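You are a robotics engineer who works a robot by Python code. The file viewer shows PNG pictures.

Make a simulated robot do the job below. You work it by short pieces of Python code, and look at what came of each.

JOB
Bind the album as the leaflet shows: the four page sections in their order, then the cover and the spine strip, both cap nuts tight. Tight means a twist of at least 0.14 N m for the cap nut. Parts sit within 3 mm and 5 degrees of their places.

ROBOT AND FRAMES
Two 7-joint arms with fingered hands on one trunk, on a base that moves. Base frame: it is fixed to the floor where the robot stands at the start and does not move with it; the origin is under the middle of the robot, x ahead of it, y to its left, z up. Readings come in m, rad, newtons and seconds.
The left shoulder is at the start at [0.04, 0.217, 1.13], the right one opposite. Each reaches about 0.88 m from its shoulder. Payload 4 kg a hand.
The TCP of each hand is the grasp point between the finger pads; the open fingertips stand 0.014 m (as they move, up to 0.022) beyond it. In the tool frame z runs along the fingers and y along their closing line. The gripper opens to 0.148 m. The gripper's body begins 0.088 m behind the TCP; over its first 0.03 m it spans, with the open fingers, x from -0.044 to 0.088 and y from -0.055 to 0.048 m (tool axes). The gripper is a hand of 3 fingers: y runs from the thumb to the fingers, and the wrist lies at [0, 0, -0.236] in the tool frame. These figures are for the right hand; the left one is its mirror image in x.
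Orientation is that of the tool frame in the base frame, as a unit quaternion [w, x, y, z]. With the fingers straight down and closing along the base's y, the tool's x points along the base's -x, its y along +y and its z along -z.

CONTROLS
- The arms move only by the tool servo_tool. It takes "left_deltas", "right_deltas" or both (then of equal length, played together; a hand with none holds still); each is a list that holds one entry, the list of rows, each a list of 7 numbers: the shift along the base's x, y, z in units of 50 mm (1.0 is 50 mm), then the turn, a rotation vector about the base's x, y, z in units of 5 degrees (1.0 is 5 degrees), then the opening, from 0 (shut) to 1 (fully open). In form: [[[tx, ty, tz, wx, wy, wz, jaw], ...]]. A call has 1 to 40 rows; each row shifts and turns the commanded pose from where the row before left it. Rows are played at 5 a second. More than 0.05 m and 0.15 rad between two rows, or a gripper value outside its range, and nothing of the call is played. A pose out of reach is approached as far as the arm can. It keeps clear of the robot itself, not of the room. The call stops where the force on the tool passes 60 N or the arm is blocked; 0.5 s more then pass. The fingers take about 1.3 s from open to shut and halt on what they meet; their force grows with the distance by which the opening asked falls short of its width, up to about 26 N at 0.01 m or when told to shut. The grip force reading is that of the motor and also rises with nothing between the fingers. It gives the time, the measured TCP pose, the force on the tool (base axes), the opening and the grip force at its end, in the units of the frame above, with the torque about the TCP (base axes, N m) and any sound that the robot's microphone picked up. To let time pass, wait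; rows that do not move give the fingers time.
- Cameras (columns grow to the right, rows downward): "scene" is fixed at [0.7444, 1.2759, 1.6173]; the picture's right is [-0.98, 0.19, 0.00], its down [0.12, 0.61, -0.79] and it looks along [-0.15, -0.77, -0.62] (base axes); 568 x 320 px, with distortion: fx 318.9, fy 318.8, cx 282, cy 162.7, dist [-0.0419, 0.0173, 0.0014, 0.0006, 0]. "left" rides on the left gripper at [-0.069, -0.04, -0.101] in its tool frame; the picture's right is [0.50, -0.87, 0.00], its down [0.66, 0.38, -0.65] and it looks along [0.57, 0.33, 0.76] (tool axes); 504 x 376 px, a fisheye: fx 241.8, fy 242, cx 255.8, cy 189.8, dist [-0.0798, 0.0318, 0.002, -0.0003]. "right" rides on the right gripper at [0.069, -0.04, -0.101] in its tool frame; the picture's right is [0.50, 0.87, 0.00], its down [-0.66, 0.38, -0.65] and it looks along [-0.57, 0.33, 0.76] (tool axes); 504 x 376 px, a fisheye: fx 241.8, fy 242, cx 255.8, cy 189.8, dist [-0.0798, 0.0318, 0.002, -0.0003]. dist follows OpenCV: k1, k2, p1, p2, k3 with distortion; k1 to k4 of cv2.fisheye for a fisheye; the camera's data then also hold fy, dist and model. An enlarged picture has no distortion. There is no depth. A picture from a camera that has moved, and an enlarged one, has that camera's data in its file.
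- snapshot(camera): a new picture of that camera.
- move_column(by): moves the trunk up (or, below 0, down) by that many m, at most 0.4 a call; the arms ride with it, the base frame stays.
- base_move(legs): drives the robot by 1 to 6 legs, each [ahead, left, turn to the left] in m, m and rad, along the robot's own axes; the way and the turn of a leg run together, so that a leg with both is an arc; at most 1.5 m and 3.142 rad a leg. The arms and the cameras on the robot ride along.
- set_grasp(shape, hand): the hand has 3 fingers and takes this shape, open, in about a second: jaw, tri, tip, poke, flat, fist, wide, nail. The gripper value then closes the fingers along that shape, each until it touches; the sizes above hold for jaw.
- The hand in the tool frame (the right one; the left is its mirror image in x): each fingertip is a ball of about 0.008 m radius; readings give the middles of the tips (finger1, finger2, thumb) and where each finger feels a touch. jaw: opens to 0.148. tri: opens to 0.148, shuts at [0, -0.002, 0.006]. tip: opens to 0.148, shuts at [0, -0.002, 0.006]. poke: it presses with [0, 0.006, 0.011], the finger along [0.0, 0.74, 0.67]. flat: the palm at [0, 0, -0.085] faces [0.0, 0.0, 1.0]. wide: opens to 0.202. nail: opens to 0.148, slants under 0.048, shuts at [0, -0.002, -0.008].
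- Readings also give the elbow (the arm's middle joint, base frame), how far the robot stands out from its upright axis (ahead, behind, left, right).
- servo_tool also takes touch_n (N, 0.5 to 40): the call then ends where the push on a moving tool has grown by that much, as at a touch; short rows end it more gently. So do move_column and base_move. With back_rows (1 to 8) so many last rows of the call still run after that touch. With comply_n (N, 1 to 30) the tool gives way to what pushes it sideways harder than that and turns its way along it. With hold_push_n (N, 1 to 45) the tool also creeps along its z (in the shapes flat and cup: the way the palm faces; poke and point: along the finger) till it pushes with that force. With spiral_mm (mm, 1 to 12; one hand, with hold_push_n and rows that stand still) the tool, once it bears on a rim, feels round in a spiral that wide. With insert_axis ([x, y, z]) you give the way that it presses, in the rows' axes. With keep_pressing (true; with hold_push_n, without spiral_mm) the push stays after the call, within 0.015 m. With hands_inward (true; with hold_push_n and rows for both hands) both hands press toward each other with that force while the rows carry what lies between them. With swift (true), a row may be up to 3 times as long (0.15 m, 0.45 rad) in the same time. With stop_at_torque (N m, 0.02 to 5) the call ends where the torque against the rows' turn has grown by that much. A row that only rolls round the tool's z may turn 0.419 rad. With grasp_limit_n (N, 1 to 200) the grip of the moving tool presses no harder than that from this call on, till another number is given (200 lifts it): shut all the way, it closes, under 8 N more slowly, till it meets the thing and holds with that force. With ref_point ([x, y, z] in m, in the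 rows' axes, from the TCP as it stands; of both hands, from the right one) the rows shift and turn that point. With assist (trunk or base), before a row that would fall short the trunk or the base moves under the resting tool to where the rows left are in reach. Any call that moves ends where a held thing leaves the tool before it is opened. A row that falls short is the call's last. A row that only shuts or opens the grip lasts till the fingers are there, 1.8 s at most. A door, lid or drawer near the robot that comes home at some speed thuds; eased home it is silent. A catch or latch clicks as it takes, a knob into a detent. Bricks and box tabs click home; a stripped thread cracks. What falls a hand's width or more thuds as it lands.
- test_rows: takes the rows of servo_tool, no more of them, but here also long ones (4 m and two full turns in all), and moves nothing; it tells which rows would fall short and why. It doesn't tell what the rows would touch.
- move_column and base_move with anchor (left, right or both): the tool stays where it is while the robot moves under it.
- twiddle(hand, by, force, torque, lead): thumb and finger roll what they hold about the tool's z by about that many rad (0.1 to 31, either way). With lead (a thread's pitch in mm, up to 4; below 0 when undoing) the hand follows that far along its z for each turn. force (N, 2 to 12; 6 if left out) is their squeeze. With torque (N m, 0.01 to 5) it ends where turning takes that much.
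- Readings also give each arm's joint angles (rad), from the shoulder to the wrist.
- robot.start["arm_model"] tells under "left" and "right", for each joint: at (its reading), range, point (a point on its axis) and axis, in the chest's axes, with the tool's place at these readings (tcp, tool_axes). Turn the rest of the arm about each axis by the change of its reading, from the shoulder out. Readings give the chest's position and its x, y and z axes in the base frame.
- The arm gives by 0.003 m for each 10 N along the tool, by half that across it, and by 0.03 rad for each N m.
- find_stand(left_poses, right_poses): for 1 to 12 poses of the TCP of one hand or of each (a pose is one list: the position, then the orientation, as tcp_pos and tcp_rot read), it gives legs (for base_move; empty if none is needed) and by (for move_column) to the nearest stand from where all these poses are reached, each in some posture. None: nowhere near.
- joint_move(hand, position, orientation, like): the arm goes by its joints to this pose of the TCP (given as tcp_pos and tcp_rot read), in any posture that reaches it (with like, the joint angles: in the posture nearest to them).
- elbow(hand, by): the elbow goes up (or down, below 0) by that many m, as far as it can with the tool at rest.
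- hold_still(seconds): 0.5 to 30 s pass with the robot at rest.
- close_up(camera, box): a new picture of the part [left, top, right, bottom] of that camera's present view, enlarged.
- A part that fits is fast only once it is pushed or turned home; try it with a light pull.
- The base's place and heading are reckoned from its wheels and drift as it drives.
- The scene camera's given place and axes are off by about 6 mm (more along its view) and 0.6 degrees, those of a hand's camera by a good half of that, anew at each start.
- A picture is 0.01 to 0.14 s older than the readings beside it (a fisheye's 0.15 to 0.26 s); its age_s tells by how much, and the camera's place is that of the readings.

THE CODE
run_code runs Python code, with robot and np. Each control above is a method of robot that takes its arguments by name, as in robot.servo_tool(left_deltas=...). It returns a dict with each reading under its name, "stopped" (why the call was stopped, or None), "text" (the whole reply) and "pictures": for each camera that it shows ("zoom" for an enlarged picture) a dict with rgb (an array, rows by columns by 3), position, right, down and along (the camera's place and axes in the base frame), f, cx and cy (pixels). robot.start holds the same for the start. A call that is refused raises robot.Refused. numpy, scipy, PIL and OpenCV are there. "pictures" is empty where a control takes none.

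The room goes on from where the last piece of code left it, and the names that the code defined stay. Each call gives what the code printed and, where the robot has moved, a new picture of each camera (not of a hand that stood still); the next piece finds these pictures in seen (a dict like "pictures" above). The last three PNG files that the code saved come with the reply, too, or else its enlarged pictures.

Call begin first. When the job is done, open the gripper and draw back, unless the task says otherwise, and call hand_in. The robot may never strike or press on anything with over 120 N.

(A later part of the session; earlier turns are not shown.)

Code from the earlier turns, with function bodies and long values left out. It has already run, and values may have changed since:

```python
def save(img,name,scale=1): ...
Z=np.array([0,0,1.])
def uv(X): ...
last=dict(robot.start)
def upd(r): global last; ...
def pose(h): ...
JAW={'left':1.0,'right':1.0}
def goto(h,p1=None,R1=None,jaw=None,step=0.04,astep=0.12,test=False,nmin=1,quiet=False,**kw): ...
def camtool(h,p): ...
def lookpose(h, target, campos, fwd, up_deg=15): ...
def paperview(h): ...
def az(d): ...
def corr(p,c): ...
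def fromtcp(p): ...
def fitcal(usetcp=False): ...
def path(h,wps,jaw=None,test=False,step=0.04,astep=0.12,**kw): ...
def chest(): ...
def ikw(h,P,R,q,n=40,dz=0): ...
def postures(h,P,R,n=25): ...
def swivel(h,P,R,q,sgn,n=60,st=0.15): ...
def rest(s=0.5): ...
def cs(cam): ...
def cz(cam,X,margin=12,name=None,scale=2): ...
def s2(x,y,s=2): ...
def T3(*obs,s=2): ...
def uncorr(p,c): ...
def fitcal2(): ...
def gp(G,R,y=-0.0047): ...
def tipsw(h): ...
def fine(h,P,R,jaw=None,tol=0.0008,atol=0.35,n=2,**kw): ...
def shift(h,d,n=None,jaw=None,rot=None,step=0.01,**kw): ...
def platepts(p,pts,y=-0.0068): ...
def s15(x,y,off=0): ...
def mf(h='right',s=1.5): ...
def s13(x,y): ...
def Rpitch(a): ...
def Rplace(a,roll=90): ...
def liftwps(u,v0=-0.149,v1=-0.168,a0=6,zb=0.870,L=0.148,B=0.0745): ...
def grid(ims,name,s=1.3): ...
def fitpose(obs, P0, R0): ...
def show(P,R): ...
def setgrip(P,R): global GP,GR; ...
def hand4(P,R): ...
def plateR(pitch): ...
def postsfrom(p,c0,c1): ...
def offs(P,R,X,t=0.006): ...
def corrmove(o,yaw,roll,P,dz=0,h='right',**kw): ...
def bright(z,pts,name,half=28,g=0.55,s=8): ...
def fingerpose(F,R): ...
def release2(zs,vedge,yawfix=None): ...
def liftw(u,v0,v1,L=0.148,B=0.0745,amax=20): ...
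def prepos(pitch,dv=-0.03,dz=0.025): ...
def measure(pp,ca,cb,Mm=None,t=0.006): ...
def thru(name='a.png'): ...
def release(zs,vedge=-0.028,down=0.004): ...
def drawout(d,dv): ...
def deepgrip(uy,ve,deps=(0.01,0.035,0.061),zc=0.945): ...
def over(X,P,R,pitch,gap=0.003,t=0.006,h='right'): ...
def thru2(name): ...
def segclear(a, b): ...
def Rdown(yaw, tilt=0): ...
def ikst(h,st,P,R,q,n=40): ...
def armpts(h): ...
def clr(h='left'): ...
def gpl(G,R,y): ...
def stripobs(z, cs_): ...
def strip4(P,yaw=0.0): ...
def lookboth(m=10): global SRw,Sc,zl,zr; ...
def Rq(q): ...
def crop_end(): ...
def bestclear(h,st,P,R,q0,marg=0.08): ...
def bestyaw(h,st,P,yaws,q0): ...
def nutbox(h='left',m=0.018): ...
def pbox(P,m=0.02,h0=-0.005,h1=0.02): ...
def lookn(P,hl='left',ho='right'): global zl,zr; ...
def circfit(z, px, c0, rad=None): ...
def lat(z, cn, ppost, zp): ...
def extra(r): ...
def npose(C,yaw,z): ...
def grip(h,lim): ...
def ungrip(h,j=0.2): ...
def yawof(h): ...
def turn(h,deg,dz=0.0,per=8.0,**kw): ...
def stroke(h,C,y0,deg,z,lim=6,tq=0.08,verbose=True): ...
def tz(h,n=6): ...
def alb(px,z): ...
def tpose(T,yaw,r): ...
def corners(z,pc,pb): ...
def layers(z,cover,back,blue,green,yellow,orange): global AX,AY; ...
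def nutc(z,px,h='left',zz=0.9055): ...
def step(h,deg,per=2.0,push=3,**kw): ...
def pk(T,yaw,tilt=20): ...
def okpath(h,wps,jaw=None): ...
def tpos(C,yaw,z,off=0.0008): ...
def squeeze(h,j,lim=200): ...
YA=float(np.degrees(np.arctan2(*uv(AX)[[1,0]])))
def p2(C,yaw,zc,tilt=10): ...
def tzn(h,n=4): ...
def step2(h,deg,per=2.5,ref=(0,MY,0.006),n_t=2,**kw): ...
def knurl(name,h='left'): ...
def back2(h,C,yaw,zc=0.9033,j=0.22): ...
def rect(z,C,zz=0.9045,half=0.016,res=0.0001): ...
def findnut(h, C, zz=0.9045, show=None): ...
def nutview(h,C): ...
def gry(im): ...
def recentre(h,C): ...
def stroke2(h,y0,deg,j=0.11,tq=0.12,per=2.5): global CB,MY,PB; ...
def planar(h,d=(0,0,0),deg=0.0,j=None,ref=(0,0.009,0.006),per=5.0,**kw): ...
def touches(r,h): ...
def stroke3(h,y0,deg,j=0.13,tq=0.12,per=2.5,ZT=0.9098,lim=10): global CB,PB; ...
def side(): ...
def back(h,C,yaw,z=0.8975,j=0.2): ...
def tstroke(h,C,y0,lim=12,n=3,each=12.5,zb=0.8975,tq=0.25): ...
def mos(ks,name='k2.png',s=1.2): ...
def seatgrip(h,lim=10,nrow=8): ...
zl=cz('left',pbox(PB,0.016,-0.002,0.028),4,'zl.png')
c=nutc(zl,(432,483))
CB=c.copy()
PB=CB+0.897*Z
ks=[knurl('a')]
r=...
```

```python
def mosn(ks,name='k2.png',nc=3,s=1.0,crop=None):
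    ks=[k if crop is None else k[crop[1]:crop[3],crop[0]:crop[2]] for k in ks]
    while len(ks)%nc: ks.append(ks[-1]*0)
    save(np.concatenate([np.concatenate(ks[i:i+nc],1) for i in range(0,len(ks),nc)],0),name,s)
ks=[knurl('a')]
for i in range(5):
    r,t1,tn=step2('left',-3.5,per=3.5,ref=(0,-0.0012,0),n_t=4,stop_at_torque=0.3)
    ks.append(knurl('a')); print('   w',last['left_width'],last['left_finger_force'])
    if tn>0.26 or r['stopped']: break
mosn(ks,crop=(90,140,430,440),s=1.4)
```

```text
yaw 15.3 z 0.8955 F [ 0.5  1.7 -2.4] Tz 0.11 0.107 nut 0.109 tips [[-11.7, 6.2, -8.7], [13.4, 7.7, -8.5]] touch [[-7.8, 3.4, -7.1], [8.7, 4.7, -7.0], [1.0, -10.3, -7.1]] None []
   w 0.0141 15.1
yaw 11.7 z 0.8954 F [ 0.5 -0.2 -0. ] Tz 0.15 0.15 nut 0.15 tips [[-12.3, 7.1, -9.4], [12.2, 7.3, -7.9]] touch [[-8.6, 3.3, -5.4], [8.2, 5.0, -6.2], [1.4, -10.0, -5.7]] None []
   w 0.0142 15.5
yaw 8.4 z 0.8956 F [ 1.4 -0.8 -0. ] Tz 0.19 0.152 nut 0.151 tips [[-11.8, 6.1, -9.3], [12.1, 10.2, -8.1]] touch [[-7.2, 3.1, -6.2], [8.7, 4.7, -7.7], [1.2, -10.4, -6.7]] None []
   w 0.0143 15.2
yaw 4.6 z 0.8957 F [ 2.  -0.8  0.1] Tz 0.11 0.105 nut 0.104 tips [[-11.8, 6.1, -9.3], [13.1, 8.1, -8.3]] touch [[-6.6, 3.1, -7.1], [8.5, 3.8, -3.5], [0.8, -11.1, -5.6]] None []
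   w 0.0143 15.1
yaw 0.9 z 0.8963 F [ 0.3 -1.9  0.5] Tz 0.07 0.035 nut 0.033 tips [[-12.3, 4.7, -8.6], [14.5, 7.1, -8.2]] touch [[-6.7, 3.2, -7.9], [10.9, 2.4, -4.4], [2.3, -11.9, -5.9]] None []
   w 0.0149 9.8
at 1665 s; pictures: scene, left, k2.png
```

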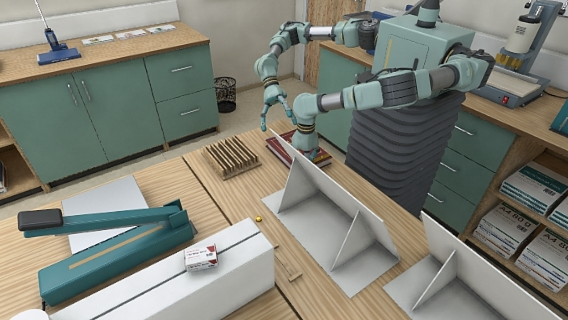

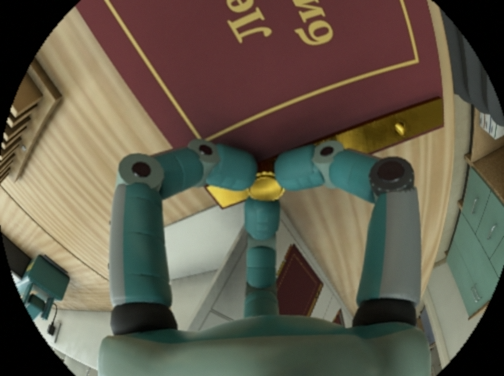

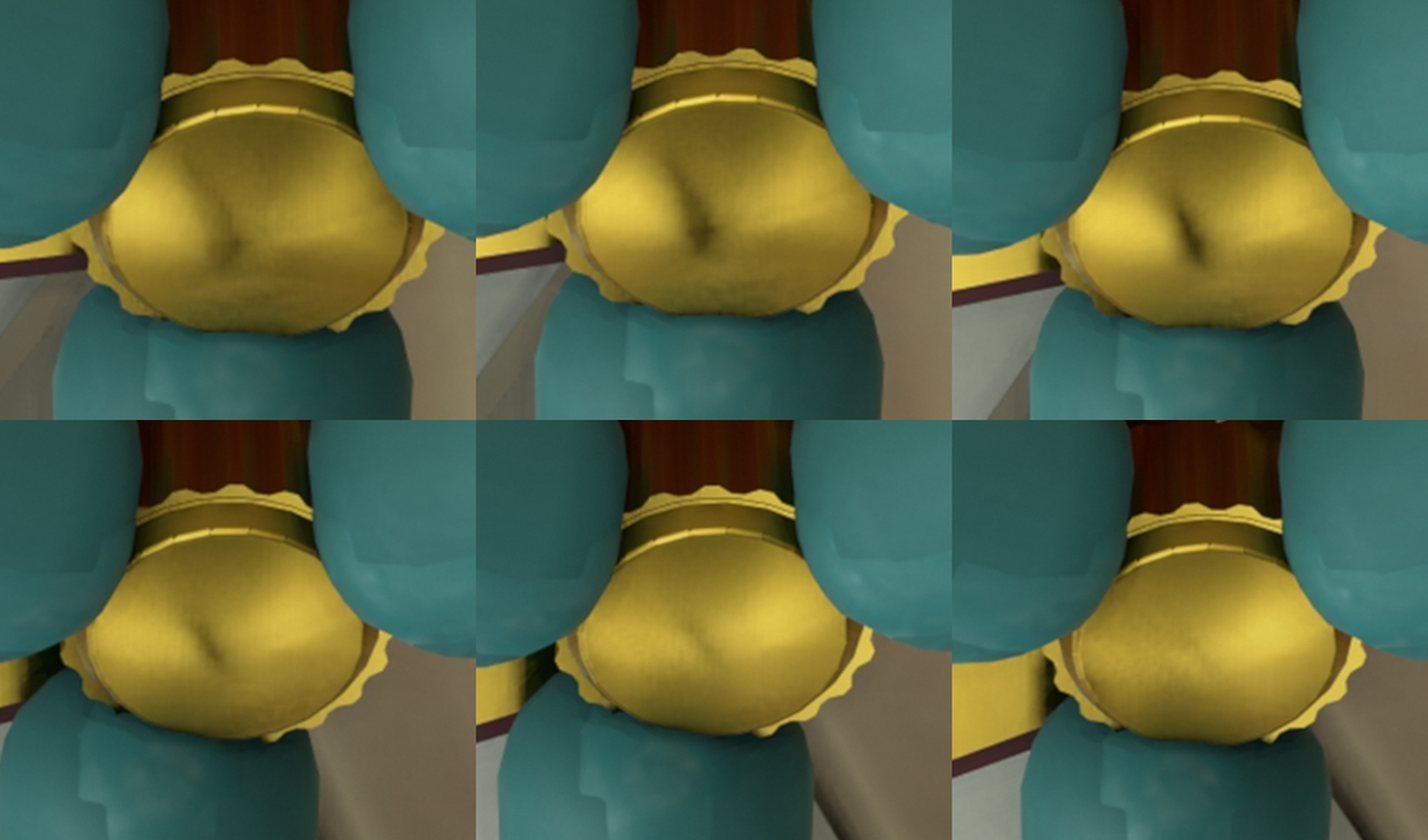

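```python
back('left',CB,YA+42)
r=shift('left',[0,0,-0.005],n=10,touch_n=1.5)
def closeto(h,lim,nmax=4):
    for i in range(nmax):
        r=upd(robot.servo_tool(**{h+'_deltas':[[[0,0,0,0,0,0,0.0]]*8]},grasp_limit_n=lim)); JAW[h]=0.0
        if r[h+'_finger_force']>lim-1.5: break
    return gstat(h)
def gstat(h):
    r=rest(1.0); print('grip w',r[h+'_width'],'g',r[h+'_finger_force'],'z',round(float(pose(h)[0][2]),4),'F',uv(r[h+'_mean force']).round(1),'Tz',r[h+'_wrist_torque'][2],touches(r,h),(np.array(r[h+'_fingertips'])*1000).round(1).tolist()); return r
closeto('left',20)
s0=side()
shift('left',[0,0,0.002],n=4); gstat('left')
s1=side()
mosn([s0,s1],nc=2,s=1.5)
```

```text
left at [0.6234 0.1749 0.898 ] err mm [-0.6  1.1  0.5] deg [ 0.39  0.14 -0.16] F [-0.3, 0.3, 0.1]
left t 1674.5 stop: None uvz [0.6241 0.1737 0.8939] F [-0.5, -1.7, 3.8] T [-0.02, -0.03, -0.01] w 0.0298 g 0.1
grip w 0.0147 g 20.3 z 0.8939 F [ 0.2 -0.5  2.9] Tz -0.02 [[-8.6, 3.7, -3.8], [10.6, 1.5, -0.6], [1.3, -10.7, -1.9]] [[-11.7, 7.6, -9.4], [12.7, 7.7, -8.4], [-0.1, -14.5, -9.7]]
left t 1678.2 stop: None uvz [0.6243 0.1742 0.894 ] F [0.7, -0.7, -1.6] T [0.02, 0.07, 0.01] w 0.0146 g 20.3
    left_touch: [[-0.0087, 0.0043, -0.0042], [0.0109, 0.0012, -0.0007], [0.0003, -0.0123, -0.0018]]
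grip w 0.0142 g 20.0 z 0.894 F [ 1.1 -0.7 -1.5] Tz -0.02 [[-9.3, 3.7, -3.9], [10.6, 1.4, -1.8], [0.5, -11.0, -1.7]] [[-11.7, 7.6, -9.4], [12.7, 7.7, -8.4], [-0.1, -14.5, -9.7]]
at 1679 s; pictures: scene, left, k2.png
```

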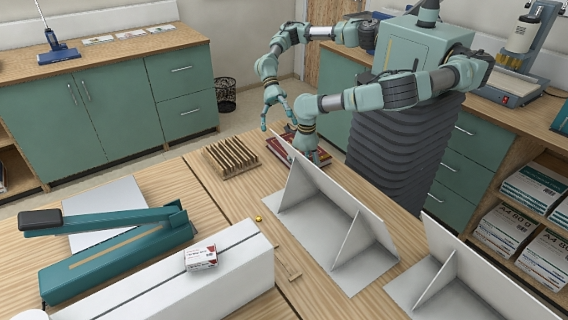

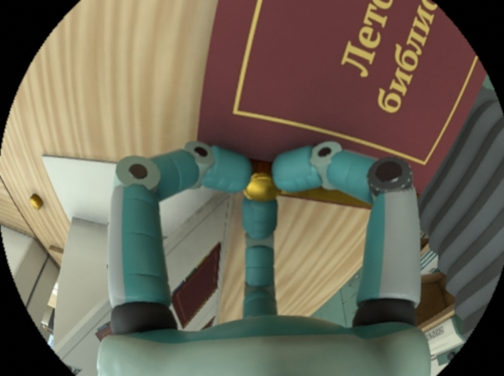

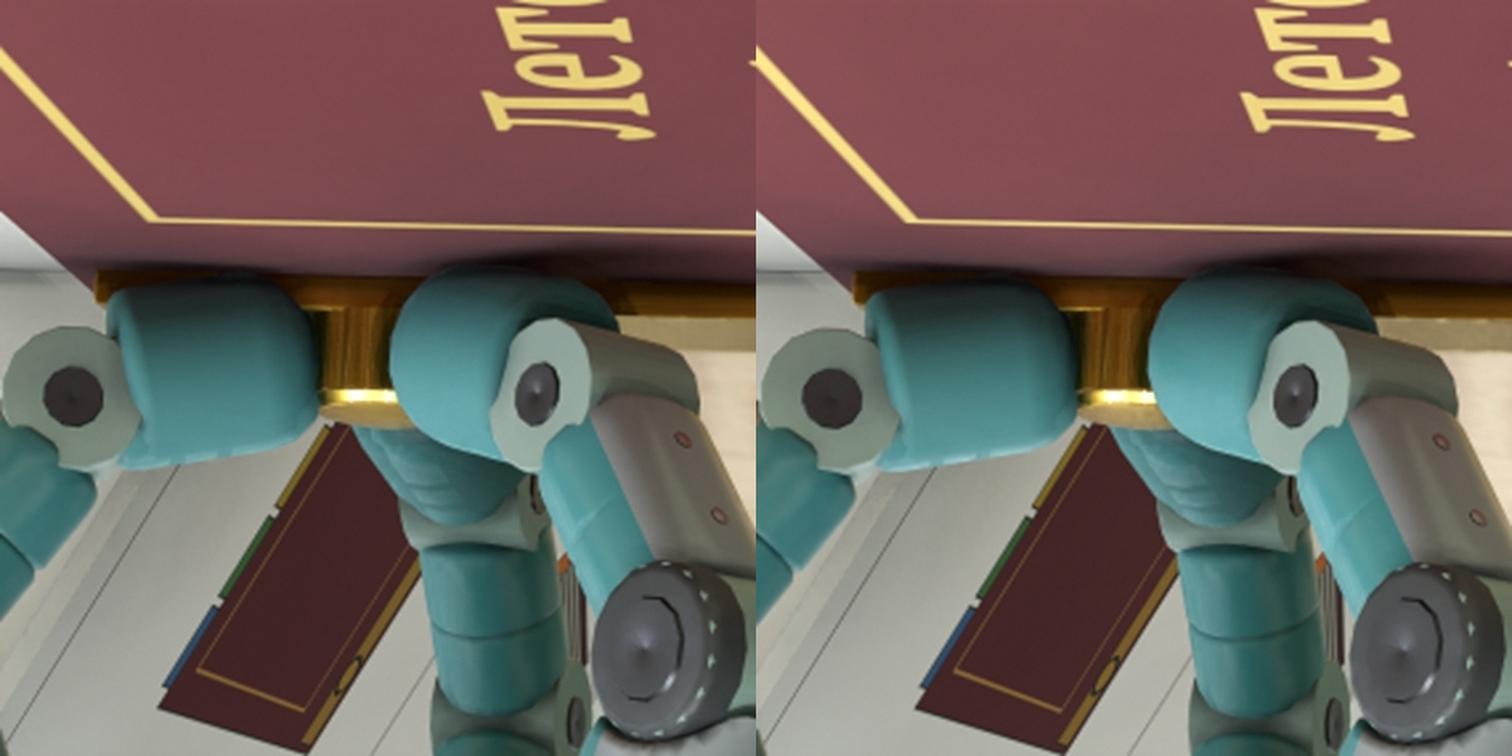

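```python
shift('left',[0,0,-0.001],n=2)
ungrip('left',0.2)
goto('left',*npose(CB,YA+42,0.97),step=0.02)
r=upd(robot.set_grasp(shape='tip',hand='left')); JAW['left']=1.0
r=ungrip('left',0.2); r=rest(); print(r['left_width'],r['left_fingertips'])
r=ungrip('left',0.14); r=rest(); print(r['left_width'],r['left_fingertips'])
r=ungrip('left',0.2); r=rest(); print(r['left_width'],r['left_fingertips'])
fine('left',*npose(CB,YA+42,0.925))
lookn(PB)
```

```text
left t 1680.2 stop: None uvz [0.6242 0.1742 0.8939] F [0.6, -0.7, 1.7] T [-0.01, 0.03, 0.02] w 0.0143 g 19.7
    left_touch: [[-0.0095, 0.0044, -0.0043], [0.0113, 0.002, -0.0002], [0.0012, -0.0107, -0.0018]]
left t 1683.0 stop: stopped in row 3 (left hand): the held thing left the tool; the commanded pose is now the measured one uvz [0.6237 0.1752 0.9054] F [0.6, -0.2, 0.1] T [-0.01, 0.03, -0.02] w 0.0277 g 0.1
   off by [-0.0004  0.0015 -0.0646] 0.3 deg
0.031 [[-0.013, 0.0065, -0.0009], [0.005, 0.0061, 0.0011], [0.0004, -0.0135, -0.0001]]
0.0274 [[-0.012, 0.0069, 0.0001], [0.0033, 0.0064, 0.0023], [0.0002, -0.013, 0.0002]]
0.0291 [[-0.0197, 0.0123, 0.0055], [0.0196, 0.0122, 0.0066], [0.0001, -0.0236, 0.0062]]
left at [0.6253 0.1754 0.9234] err mm [ 1.2  1.7 -1.6] deg [ 0.21 -0.3  -0.05] F [0.1, -0.6, 0.6]
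at 1695 s; pictures: scene, left, zr.png, zl.png
```

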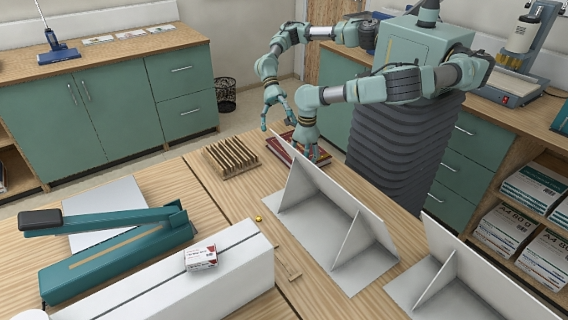

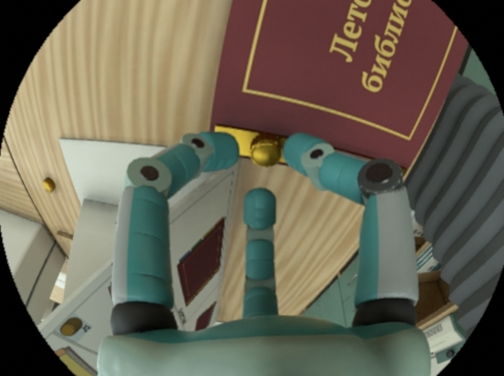

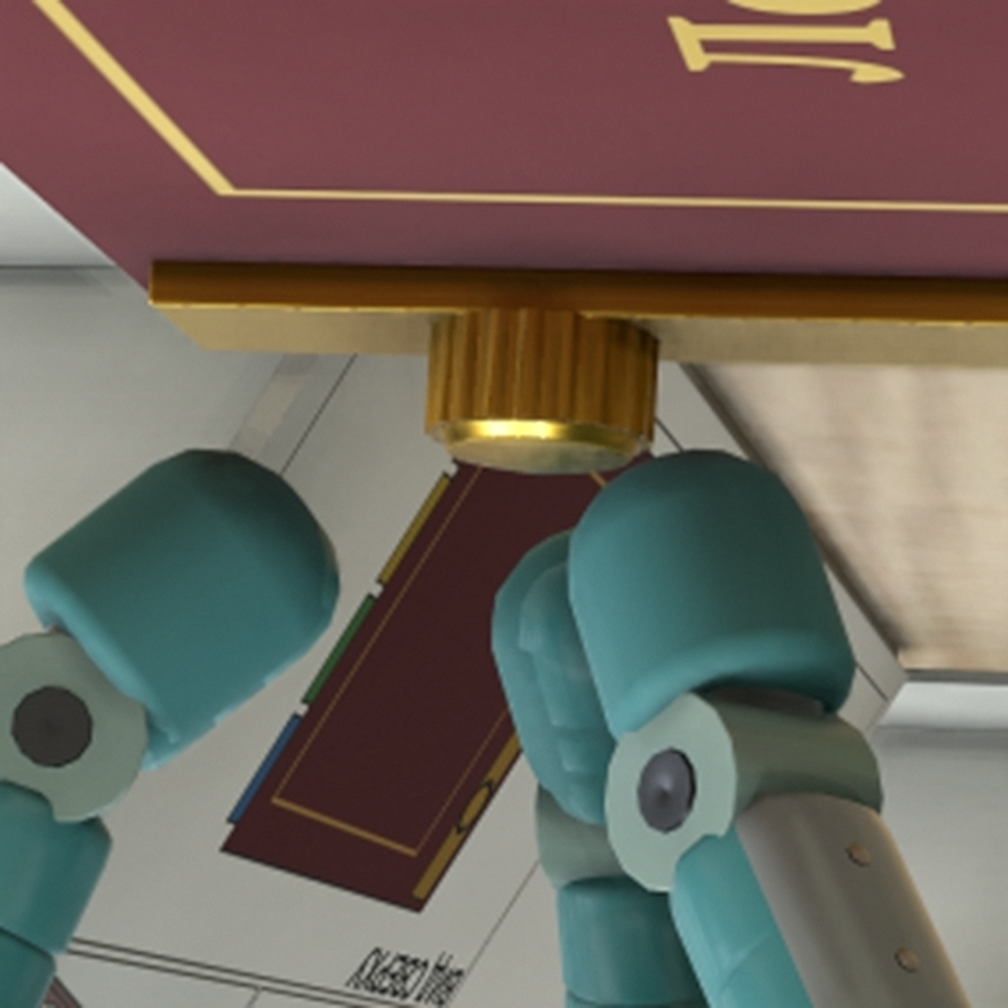

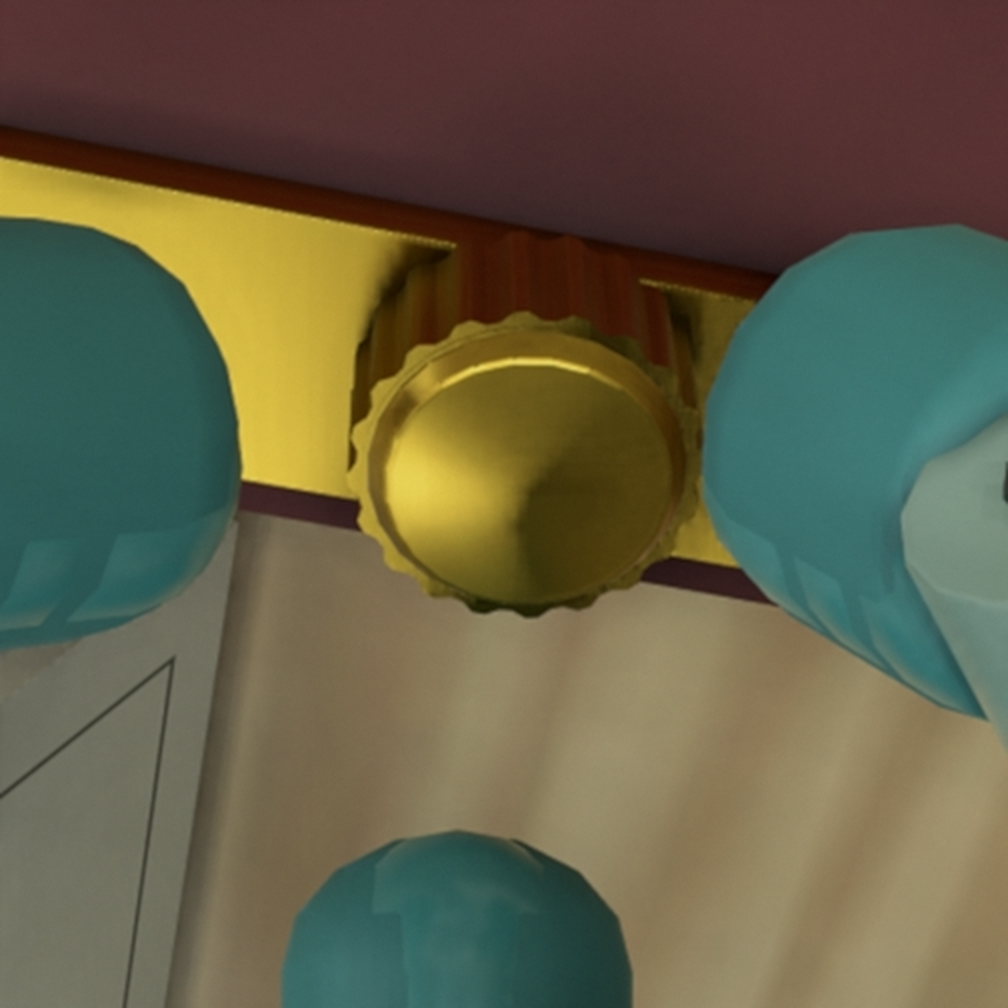

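```python
c=nutc(zl,(527,478))
def tpose(C,yaw,z): return np.r_[C[:2],z]+0.0003*az(yaw),Rdown(yaw)
CB=c.copy(); PB=CB+0.897*Z
fine('left',*tpose(CB,YA+42,0.9135))
lookn(PB)
```

```text
nut centre [0.6211 0.1707 0.    ]
left at [0.6213 0.1721 0.9139] err mm [0.  1.2 0.4] deg [-0.09  0.07 -0.05] F [-0.1, 0.0, 1.2]
at 1697 s; pictures: scene, left, zr.png, zl.png
```

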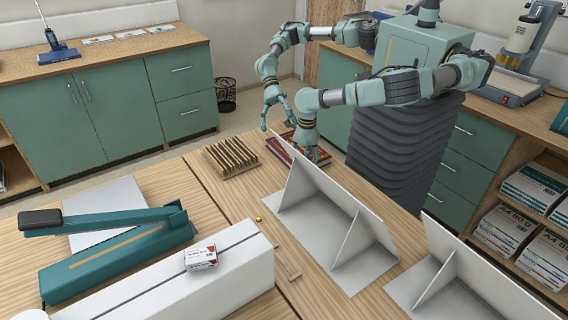

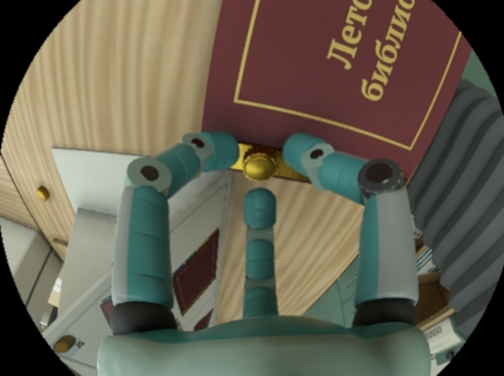

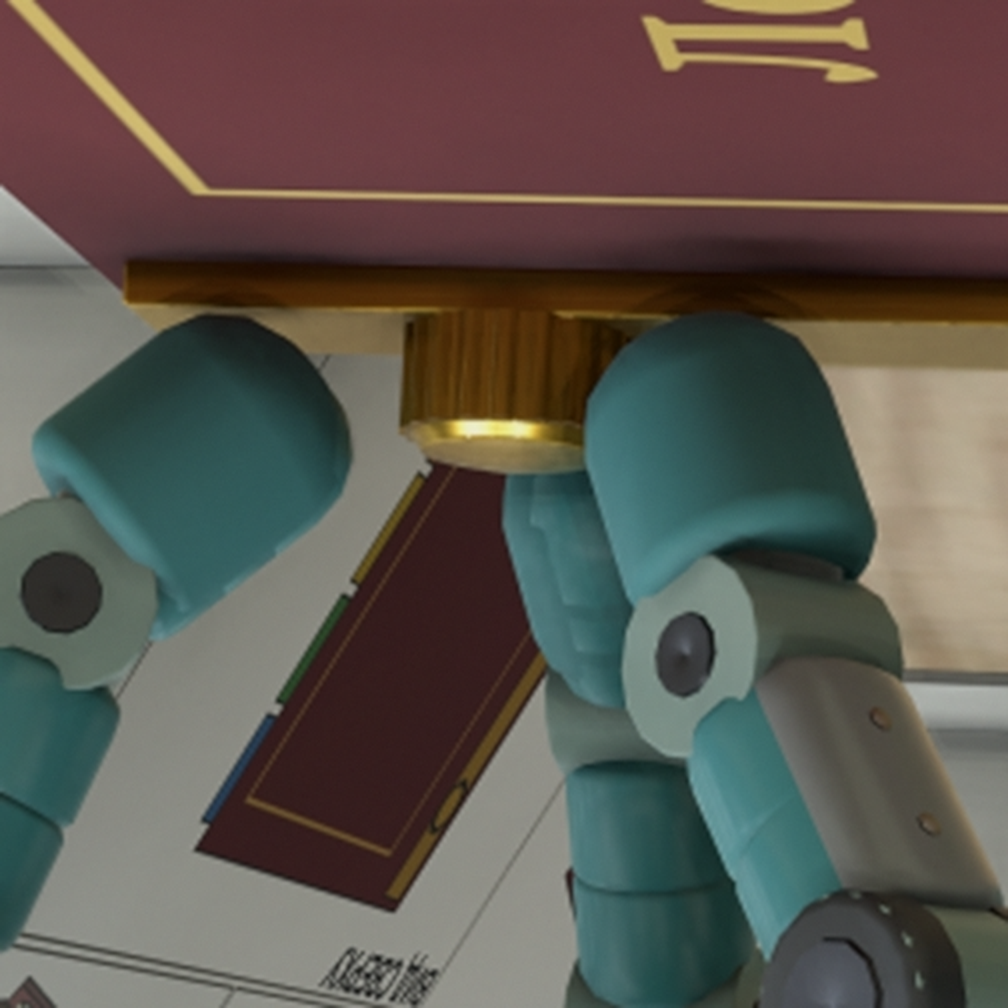

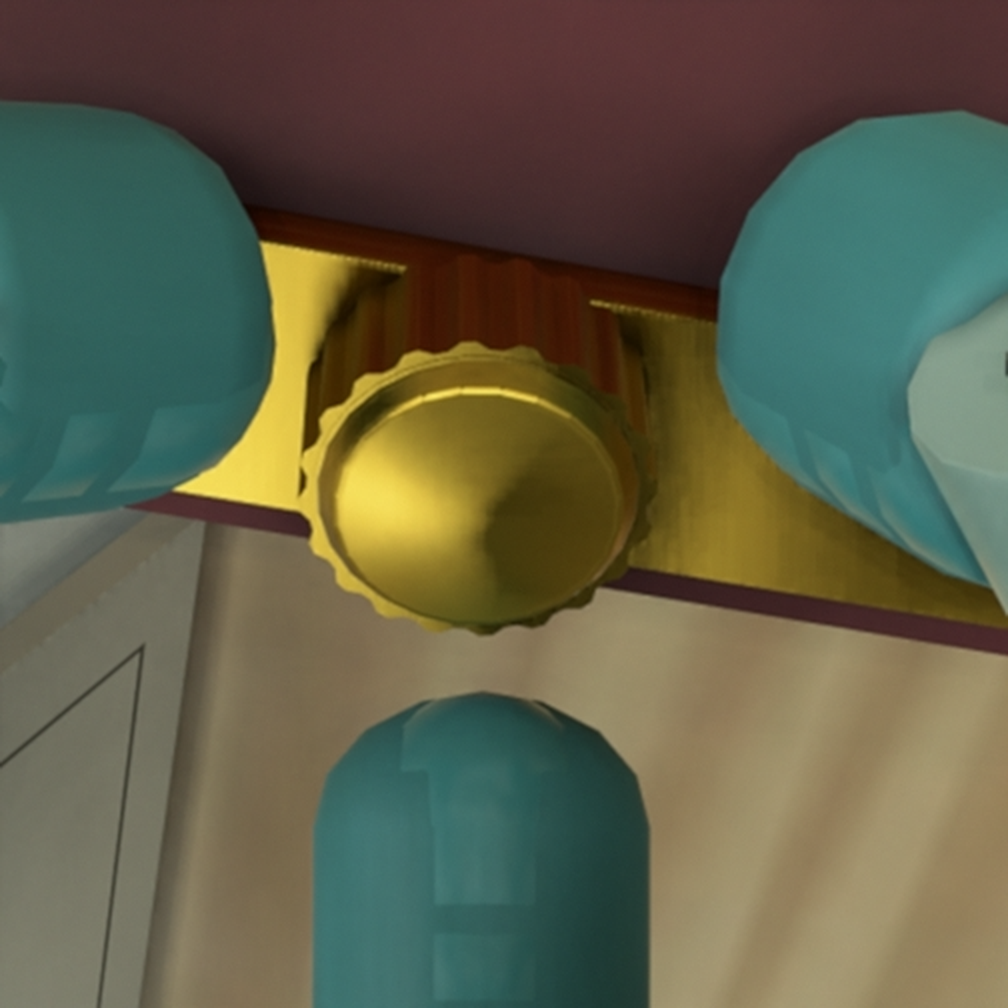

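```python
c=nutc(zl,(480,497))
r=shift('left',[0,0,-0.007],n=14,touch_n=1.5)
print(touches(r,'left'))
closeto('left',10)
s0=side(); k0=knurl('a')
closeto('left',20)
s1=side(); k1=knurl('a')
mosn([s0,s1,k0,k1],nc=2,s=1.2)
```

```text
nut centre [0.6215 0.1708 0.    ]
left t 1699.8 stop: stopped in row 10 (left hand): the force on the tool changed by as much as was asked; the commanded pose now lies on the row's line, as far along as the tool got uvz [0.6211 0.1712 0.9114] F [-0.5, 0.1, 2.4] T [0.01, -0.02, -0.03] w 0.028 g 0.0
    left_touch: [[-0.0168, 0.012, 0.0144], -, -]
[[-16.8, 12.0, 14.4], None, None]
grip w 0.0092 g 9.7 z 0.9114 F [ 0.3 -0.1  0.9] Tz 0.01 [[-8.1, 5.3, 5.5], [10.2, 4.1, 7.2], [0.1, -8.9, 5.8]] [[-11.1, 7.2, 5.4], [12.2, 6.0, 5.9], [-0.8, -10.8, 6.4]]
grip w 0.0103 g 20.1 z 0.9125 F [-0.3  0.6  6.5] Tz 0.05 [[-8.4, 5.2, 12.0], [9.5, 6.1, 11.4], [3.0, -8.1, 11.0]] [[-9.2, 5.7, 5.3], [11.8, 4.0, 5.3], [-0.4, -8.2, 5.0]]
at 1706 s; pictures: scene, left, k2.png
```

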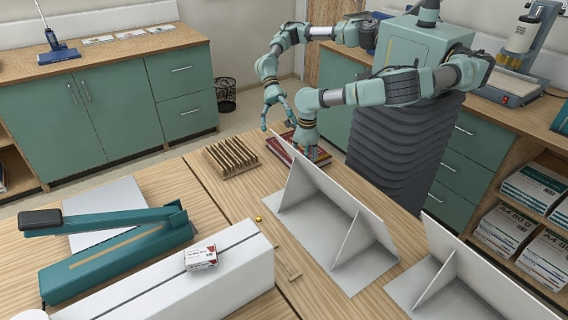

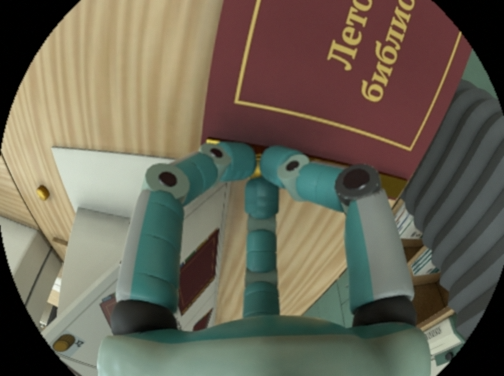

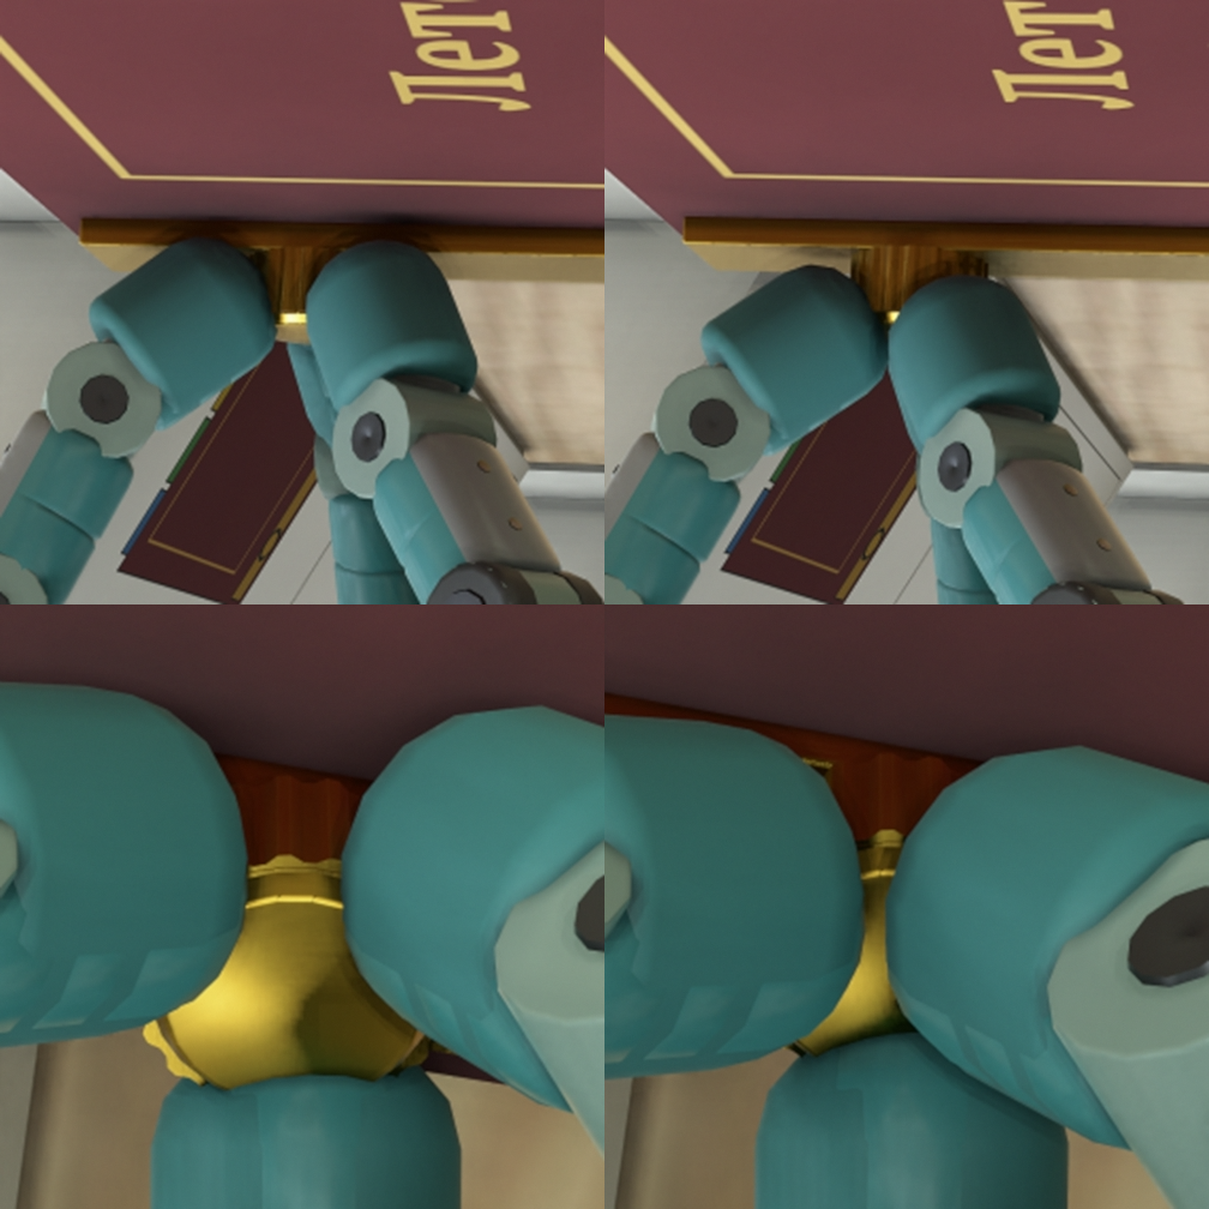

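```python
ks=[side()]
for i in range(5):
    r,t1,tn=step2('left',-6,per=3,ref=(0,-0.0003,0),n_t=4,stop_at_torque=0.25)
    ks.append(side()); print('   w',last['left_width'],last['left_finger_force'])
    if tn>0.22 or r['stopped']: break
mosn(ks,crop=(90,140,430,400),s=1.4)
```

```text
yaw 33.7 z 0.9127 F [ 0.6 -0.9  5.1] Tz 0.12 0.12 nut 0.12 tips [[-8.2, 7.8, 6.1], [11.8, 5.6, 5.9]] touch [[-6.8, 5.9, 11.8], [10.9, 6.1, 13.0], [0.7, -7.8, 10.6]] None []
   w 0.0096 20.0
yaw 27.7 z 0.9127 F [ 2.1 -1.4  4.5] Tz 0.04 0.085 nut 0.084 tips [[-7.8, 7.3, 4.4], [12.9, 4.7, 6.7]] touch [[-6.4, 5.6, 11.2], [10.3, 4.9, 13.6], [1.7, -7.6, 10.6]] None []
   w 0.0096 20.8
yaw 21.8 z 0.9127 F [-0.1 -0.5  4.7] Tz 0.07 0.055 nut 0.055 tips [[-6.7, 8.5, 3.4], [13.9, 2.8, 6.0]] touch [[-6.1, 7.0, 11.6], [10.8, 3.8, 13.2], [0.0, -8.1, 11.0]] None []
   w 0.0095 20.0
yaw 15.8 z 0.9136 F [-0.3 -0.4  6.8] Tz 0.06 0.09 nut 0.09 tips [[-7.1, 9.3, 3.5], [13.9, 1.9, 6.2]] touch [[-4.4, 7.5, 12.1], [11.2, 2.8, 14.2], [1.1, -8.1, 11.1]] None []
   w 0.0094 19.9
yaw 10.0 z 0.9136 F [-0.9 -2.1  6.7] Tz 0.15 0.16 nut 0.159 tips [[-6.3, 9.5, 4.1], [14.2, 2.1, 5.1]] touch [[-6.5, 5.2, 11.8], [10.6, 3.9, 13.7], [2.7, -8.2, 11.2]] None []
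   w 0.0094 19.9
at 1720 s; pictures: scene, left, k2.png
```

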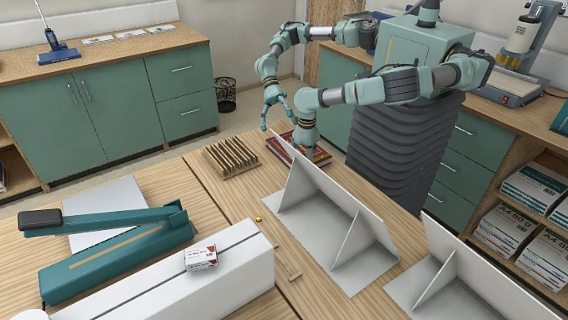

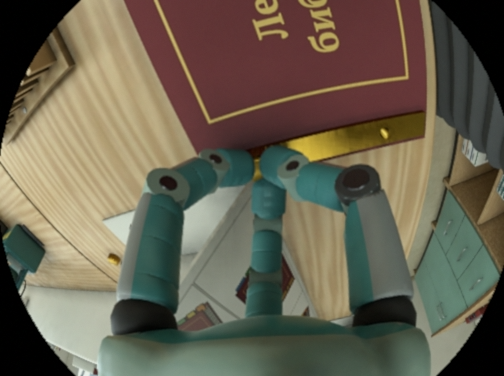

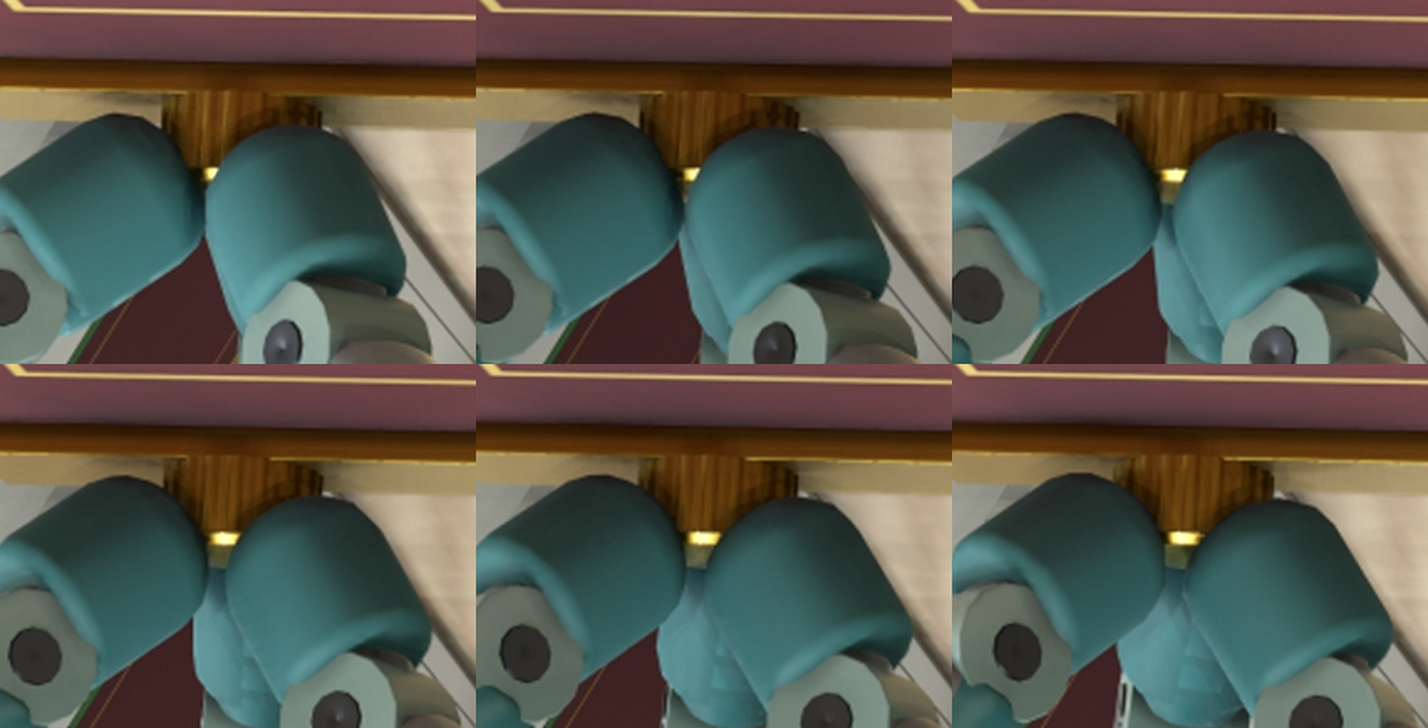

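```python
def side2(): return cz('right',pbox(PB+0.003*Z,0.008,-0.004,0.005),2)['rgb']
ks=[side2()]
for i in range(3):
    r,t1,tn=step2('left',-5,per=2.5,ref=(0,-0.0003,0),n_t=4,stop_at_torque=0.25)
    ks.append(side2()); print('   w',last['left_width'],last['left_finger_force'])
    if tn>0.22 or r['stopped']: break
mosn(ks,nc=2,s=1.2)
```

```text
yaw 5.2 z 0.9136 F [-1.5 -2.1  7. ] Tz 0.2 0.16 nut 0.159 tips [[-6.3, 9.5, 4.1], [14.2, 2.1, 5.1]] touch [[-6.4, 5.7, 12.1], [11.0, 4.1, 13.8], [2.7, -7.3, 10.7]] None []
   w 0.0094 20.3
yaw -0.2 z 0.9136 F [-1.1 -1.3  6.6] Tz 0.15 0.2 nut 0.2 tips [[-6.3, 9.5, 4.1], [14.2, 2.1, 5.1]] touch [[-7.0, 4.9, 13.1], [11.2, 4.6, 14.1], [3.3, -7.8, 10.7]] None []
   w 0.0094 20.4
yaw -5.1 z 0.9136 F [-1.6 -1.8  6.7] Tz 0.16 0.198 nut 0.197 tips [[-6.3, 9.5, 4.1], [14.2, 2.1, 5.1]] touch [[-7.1, 5.7, 13.6], [10.9, 4.2, 14.1], [2.8, -9.1, 10.8]] None []
   w 0.0094 20.3
at 1729 s; pictures: scene, left, k2.png
```

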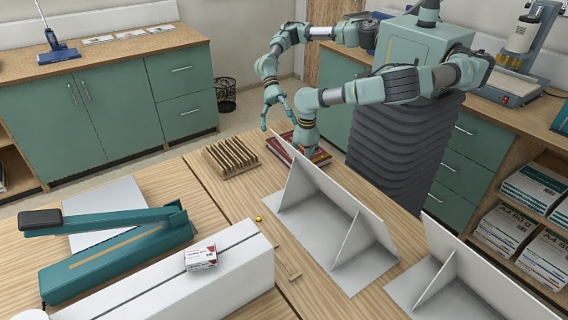

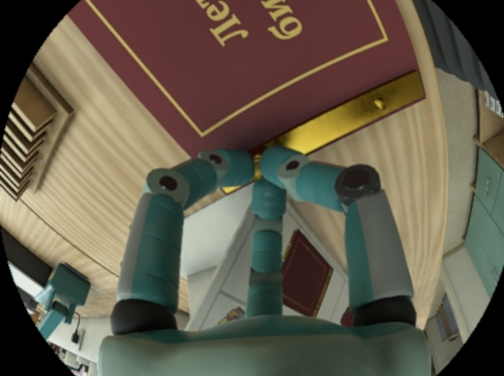

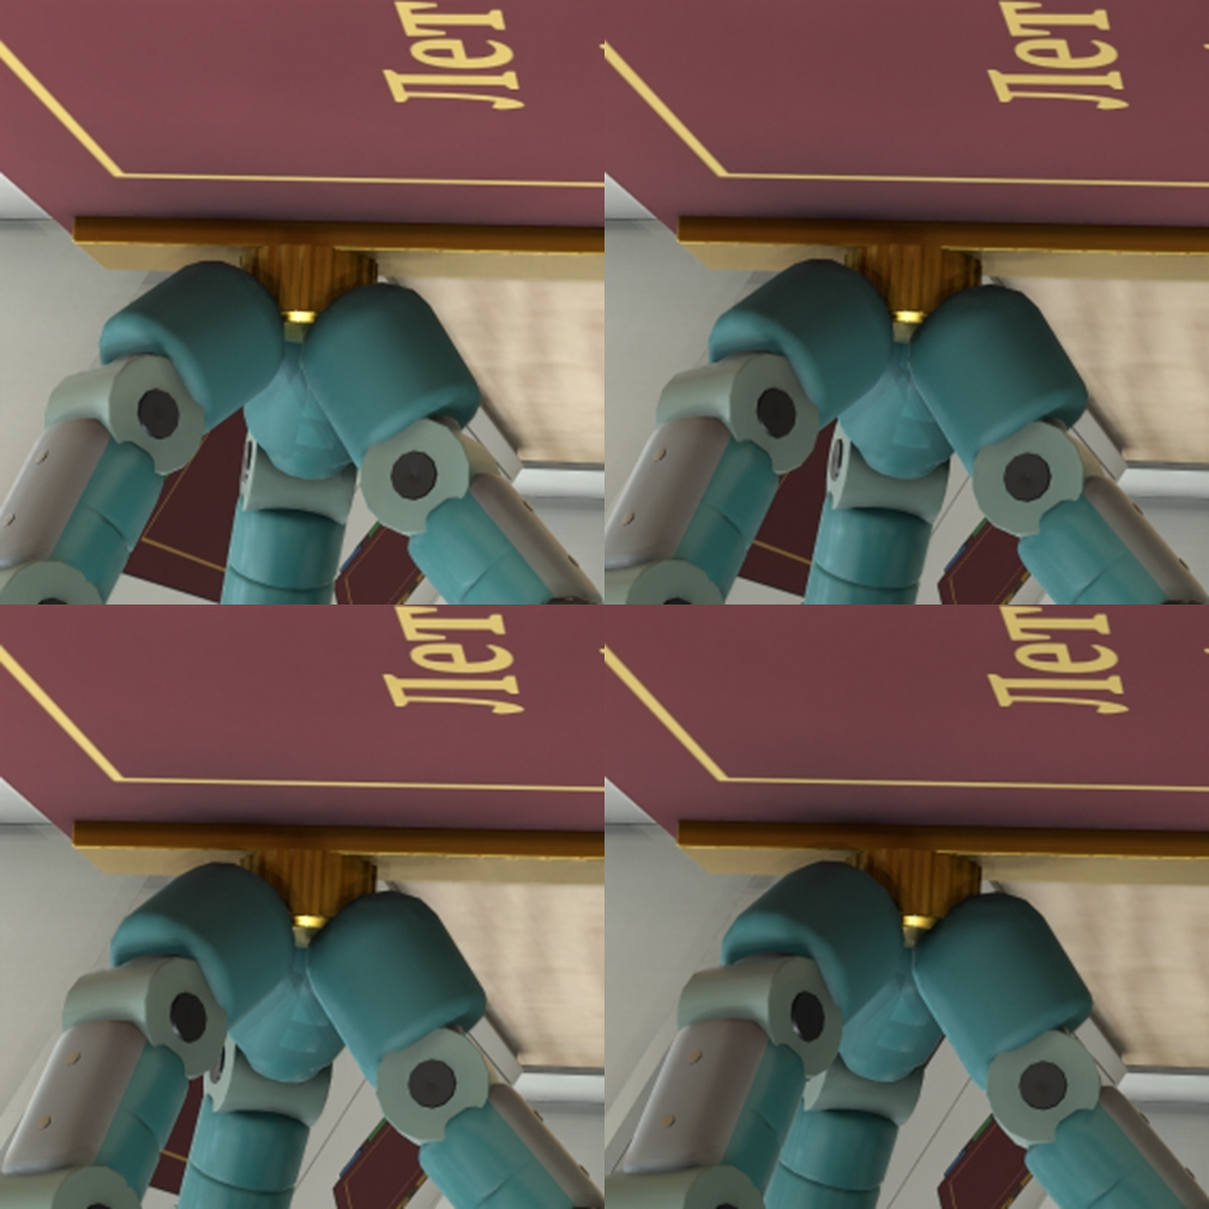

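```python
print(tz('left',12))
im=np.concatenate([k[195:275,200:320] for k in ks],0); save(im,'k2.png',4)
for k in ks:
    g=k[210:232,232:285].astype(float).sum(2).mean(0); print((g-g.mean()).round().astype(int).tolist())
```

```text
(0.18, 0.015)
[-22, -22, -7, 13, 24, 20, 16, 11, 3, -5, -12, -10, 2, 14, 18, 16, 17, 28, 30, 18, 14, 22, 23, 22, 18, 8, -8, -27, -34, -26, -9, 2, 8, 7, 3, -5, -9, -7, -2, 9, 17, 20, 16, 0, -23, -40, -42, -29, -15, -10, -12, -19, -24]
[-7, -2, -5, -13, -22, -23, -13, 4, 11, 15, 15, 11, 4, -5, -11, -15, -9, 6, 19, 19, 17, 15, 12, 8, 7, 13, 21, 28, 26, 19, 8, -7, -20, -25, -14, 1, 10, 8, 2, -5, -8, -7, -4, 5, 16, 17, 10, 1, -14, -31, -38, -29, -21]
[-40, -37, -28, -21, -9, 2, 4, -4, -14, -23, -27, -18, -1, 12, 13, 14, 10, 1, -9, -14, -8, 6, 19, 25, 24, 18, 7, -4, -8, 1, 14, 23, 26, 27, 17, -1, -19, -25, -15, 1, 10, 10, 6, 1, -1, -3, -1, 6, 13, 14, 13, 5, -13]
[-28, -25, -26, -29, -31, -31, -29, -22, -10, 1, 5, -1, -11, -20, -18, -8, 5, 13, 18, 20, 14, 4, -7, -10, -7, 2, 15, 23, 23, 15, 6, 2, 2, 7, 18, 30, 33, 26, 16, -1, -18, -24, -17, -2, 8, 11, 9, 5, 4, 4, 7, 11, 15]
at 1735 s; pictures: scene, k2.png
```

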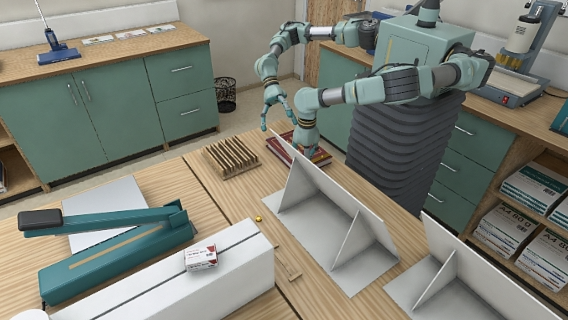

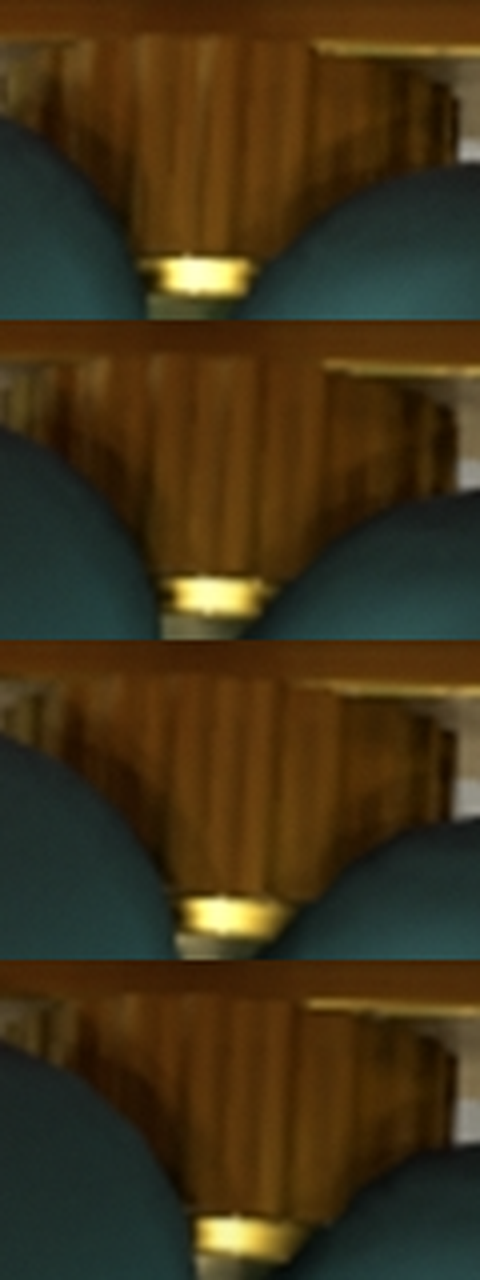

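```python
def opento(h,j=0.2):
    r=upd(robot.servo_tool(**{h+'_deltas':[[[0,0,0,0,0,0,j]]*5]})); JAW[h]=j; r=rest(); return r
def tback(h,C,yaw,z=0.9145):
    if JAW[h]<0.19:
        r=turn(h,6,per=3)   # unwind the fingers a little first
        opento(h,0.2)
    for P,Q in (tpose(C,yawof(h),z),tpose(C,yaw,z)):
        r=goto(h,P,Q,quiet=True,nmin=2,astep=0.1)
        if r['stopped']: print('STOP',r['stopped']); r=goto(h,P,Q,quiet=True,nmin=2,astep=0.1)
    return fine(h,*tpose(C,yaw,z))
tback('left',CB,YA+62)
lookn(PB)
```

```text
left at [0.62   0.1706 0.9138] err mm [-1.2 -0.4 -0.7] deg [ 0.1   0.2  -0.09] F [0.4, -0.5, 0.4]
at 1746 s; pictures: scene, left, zr.png, zl.png
```

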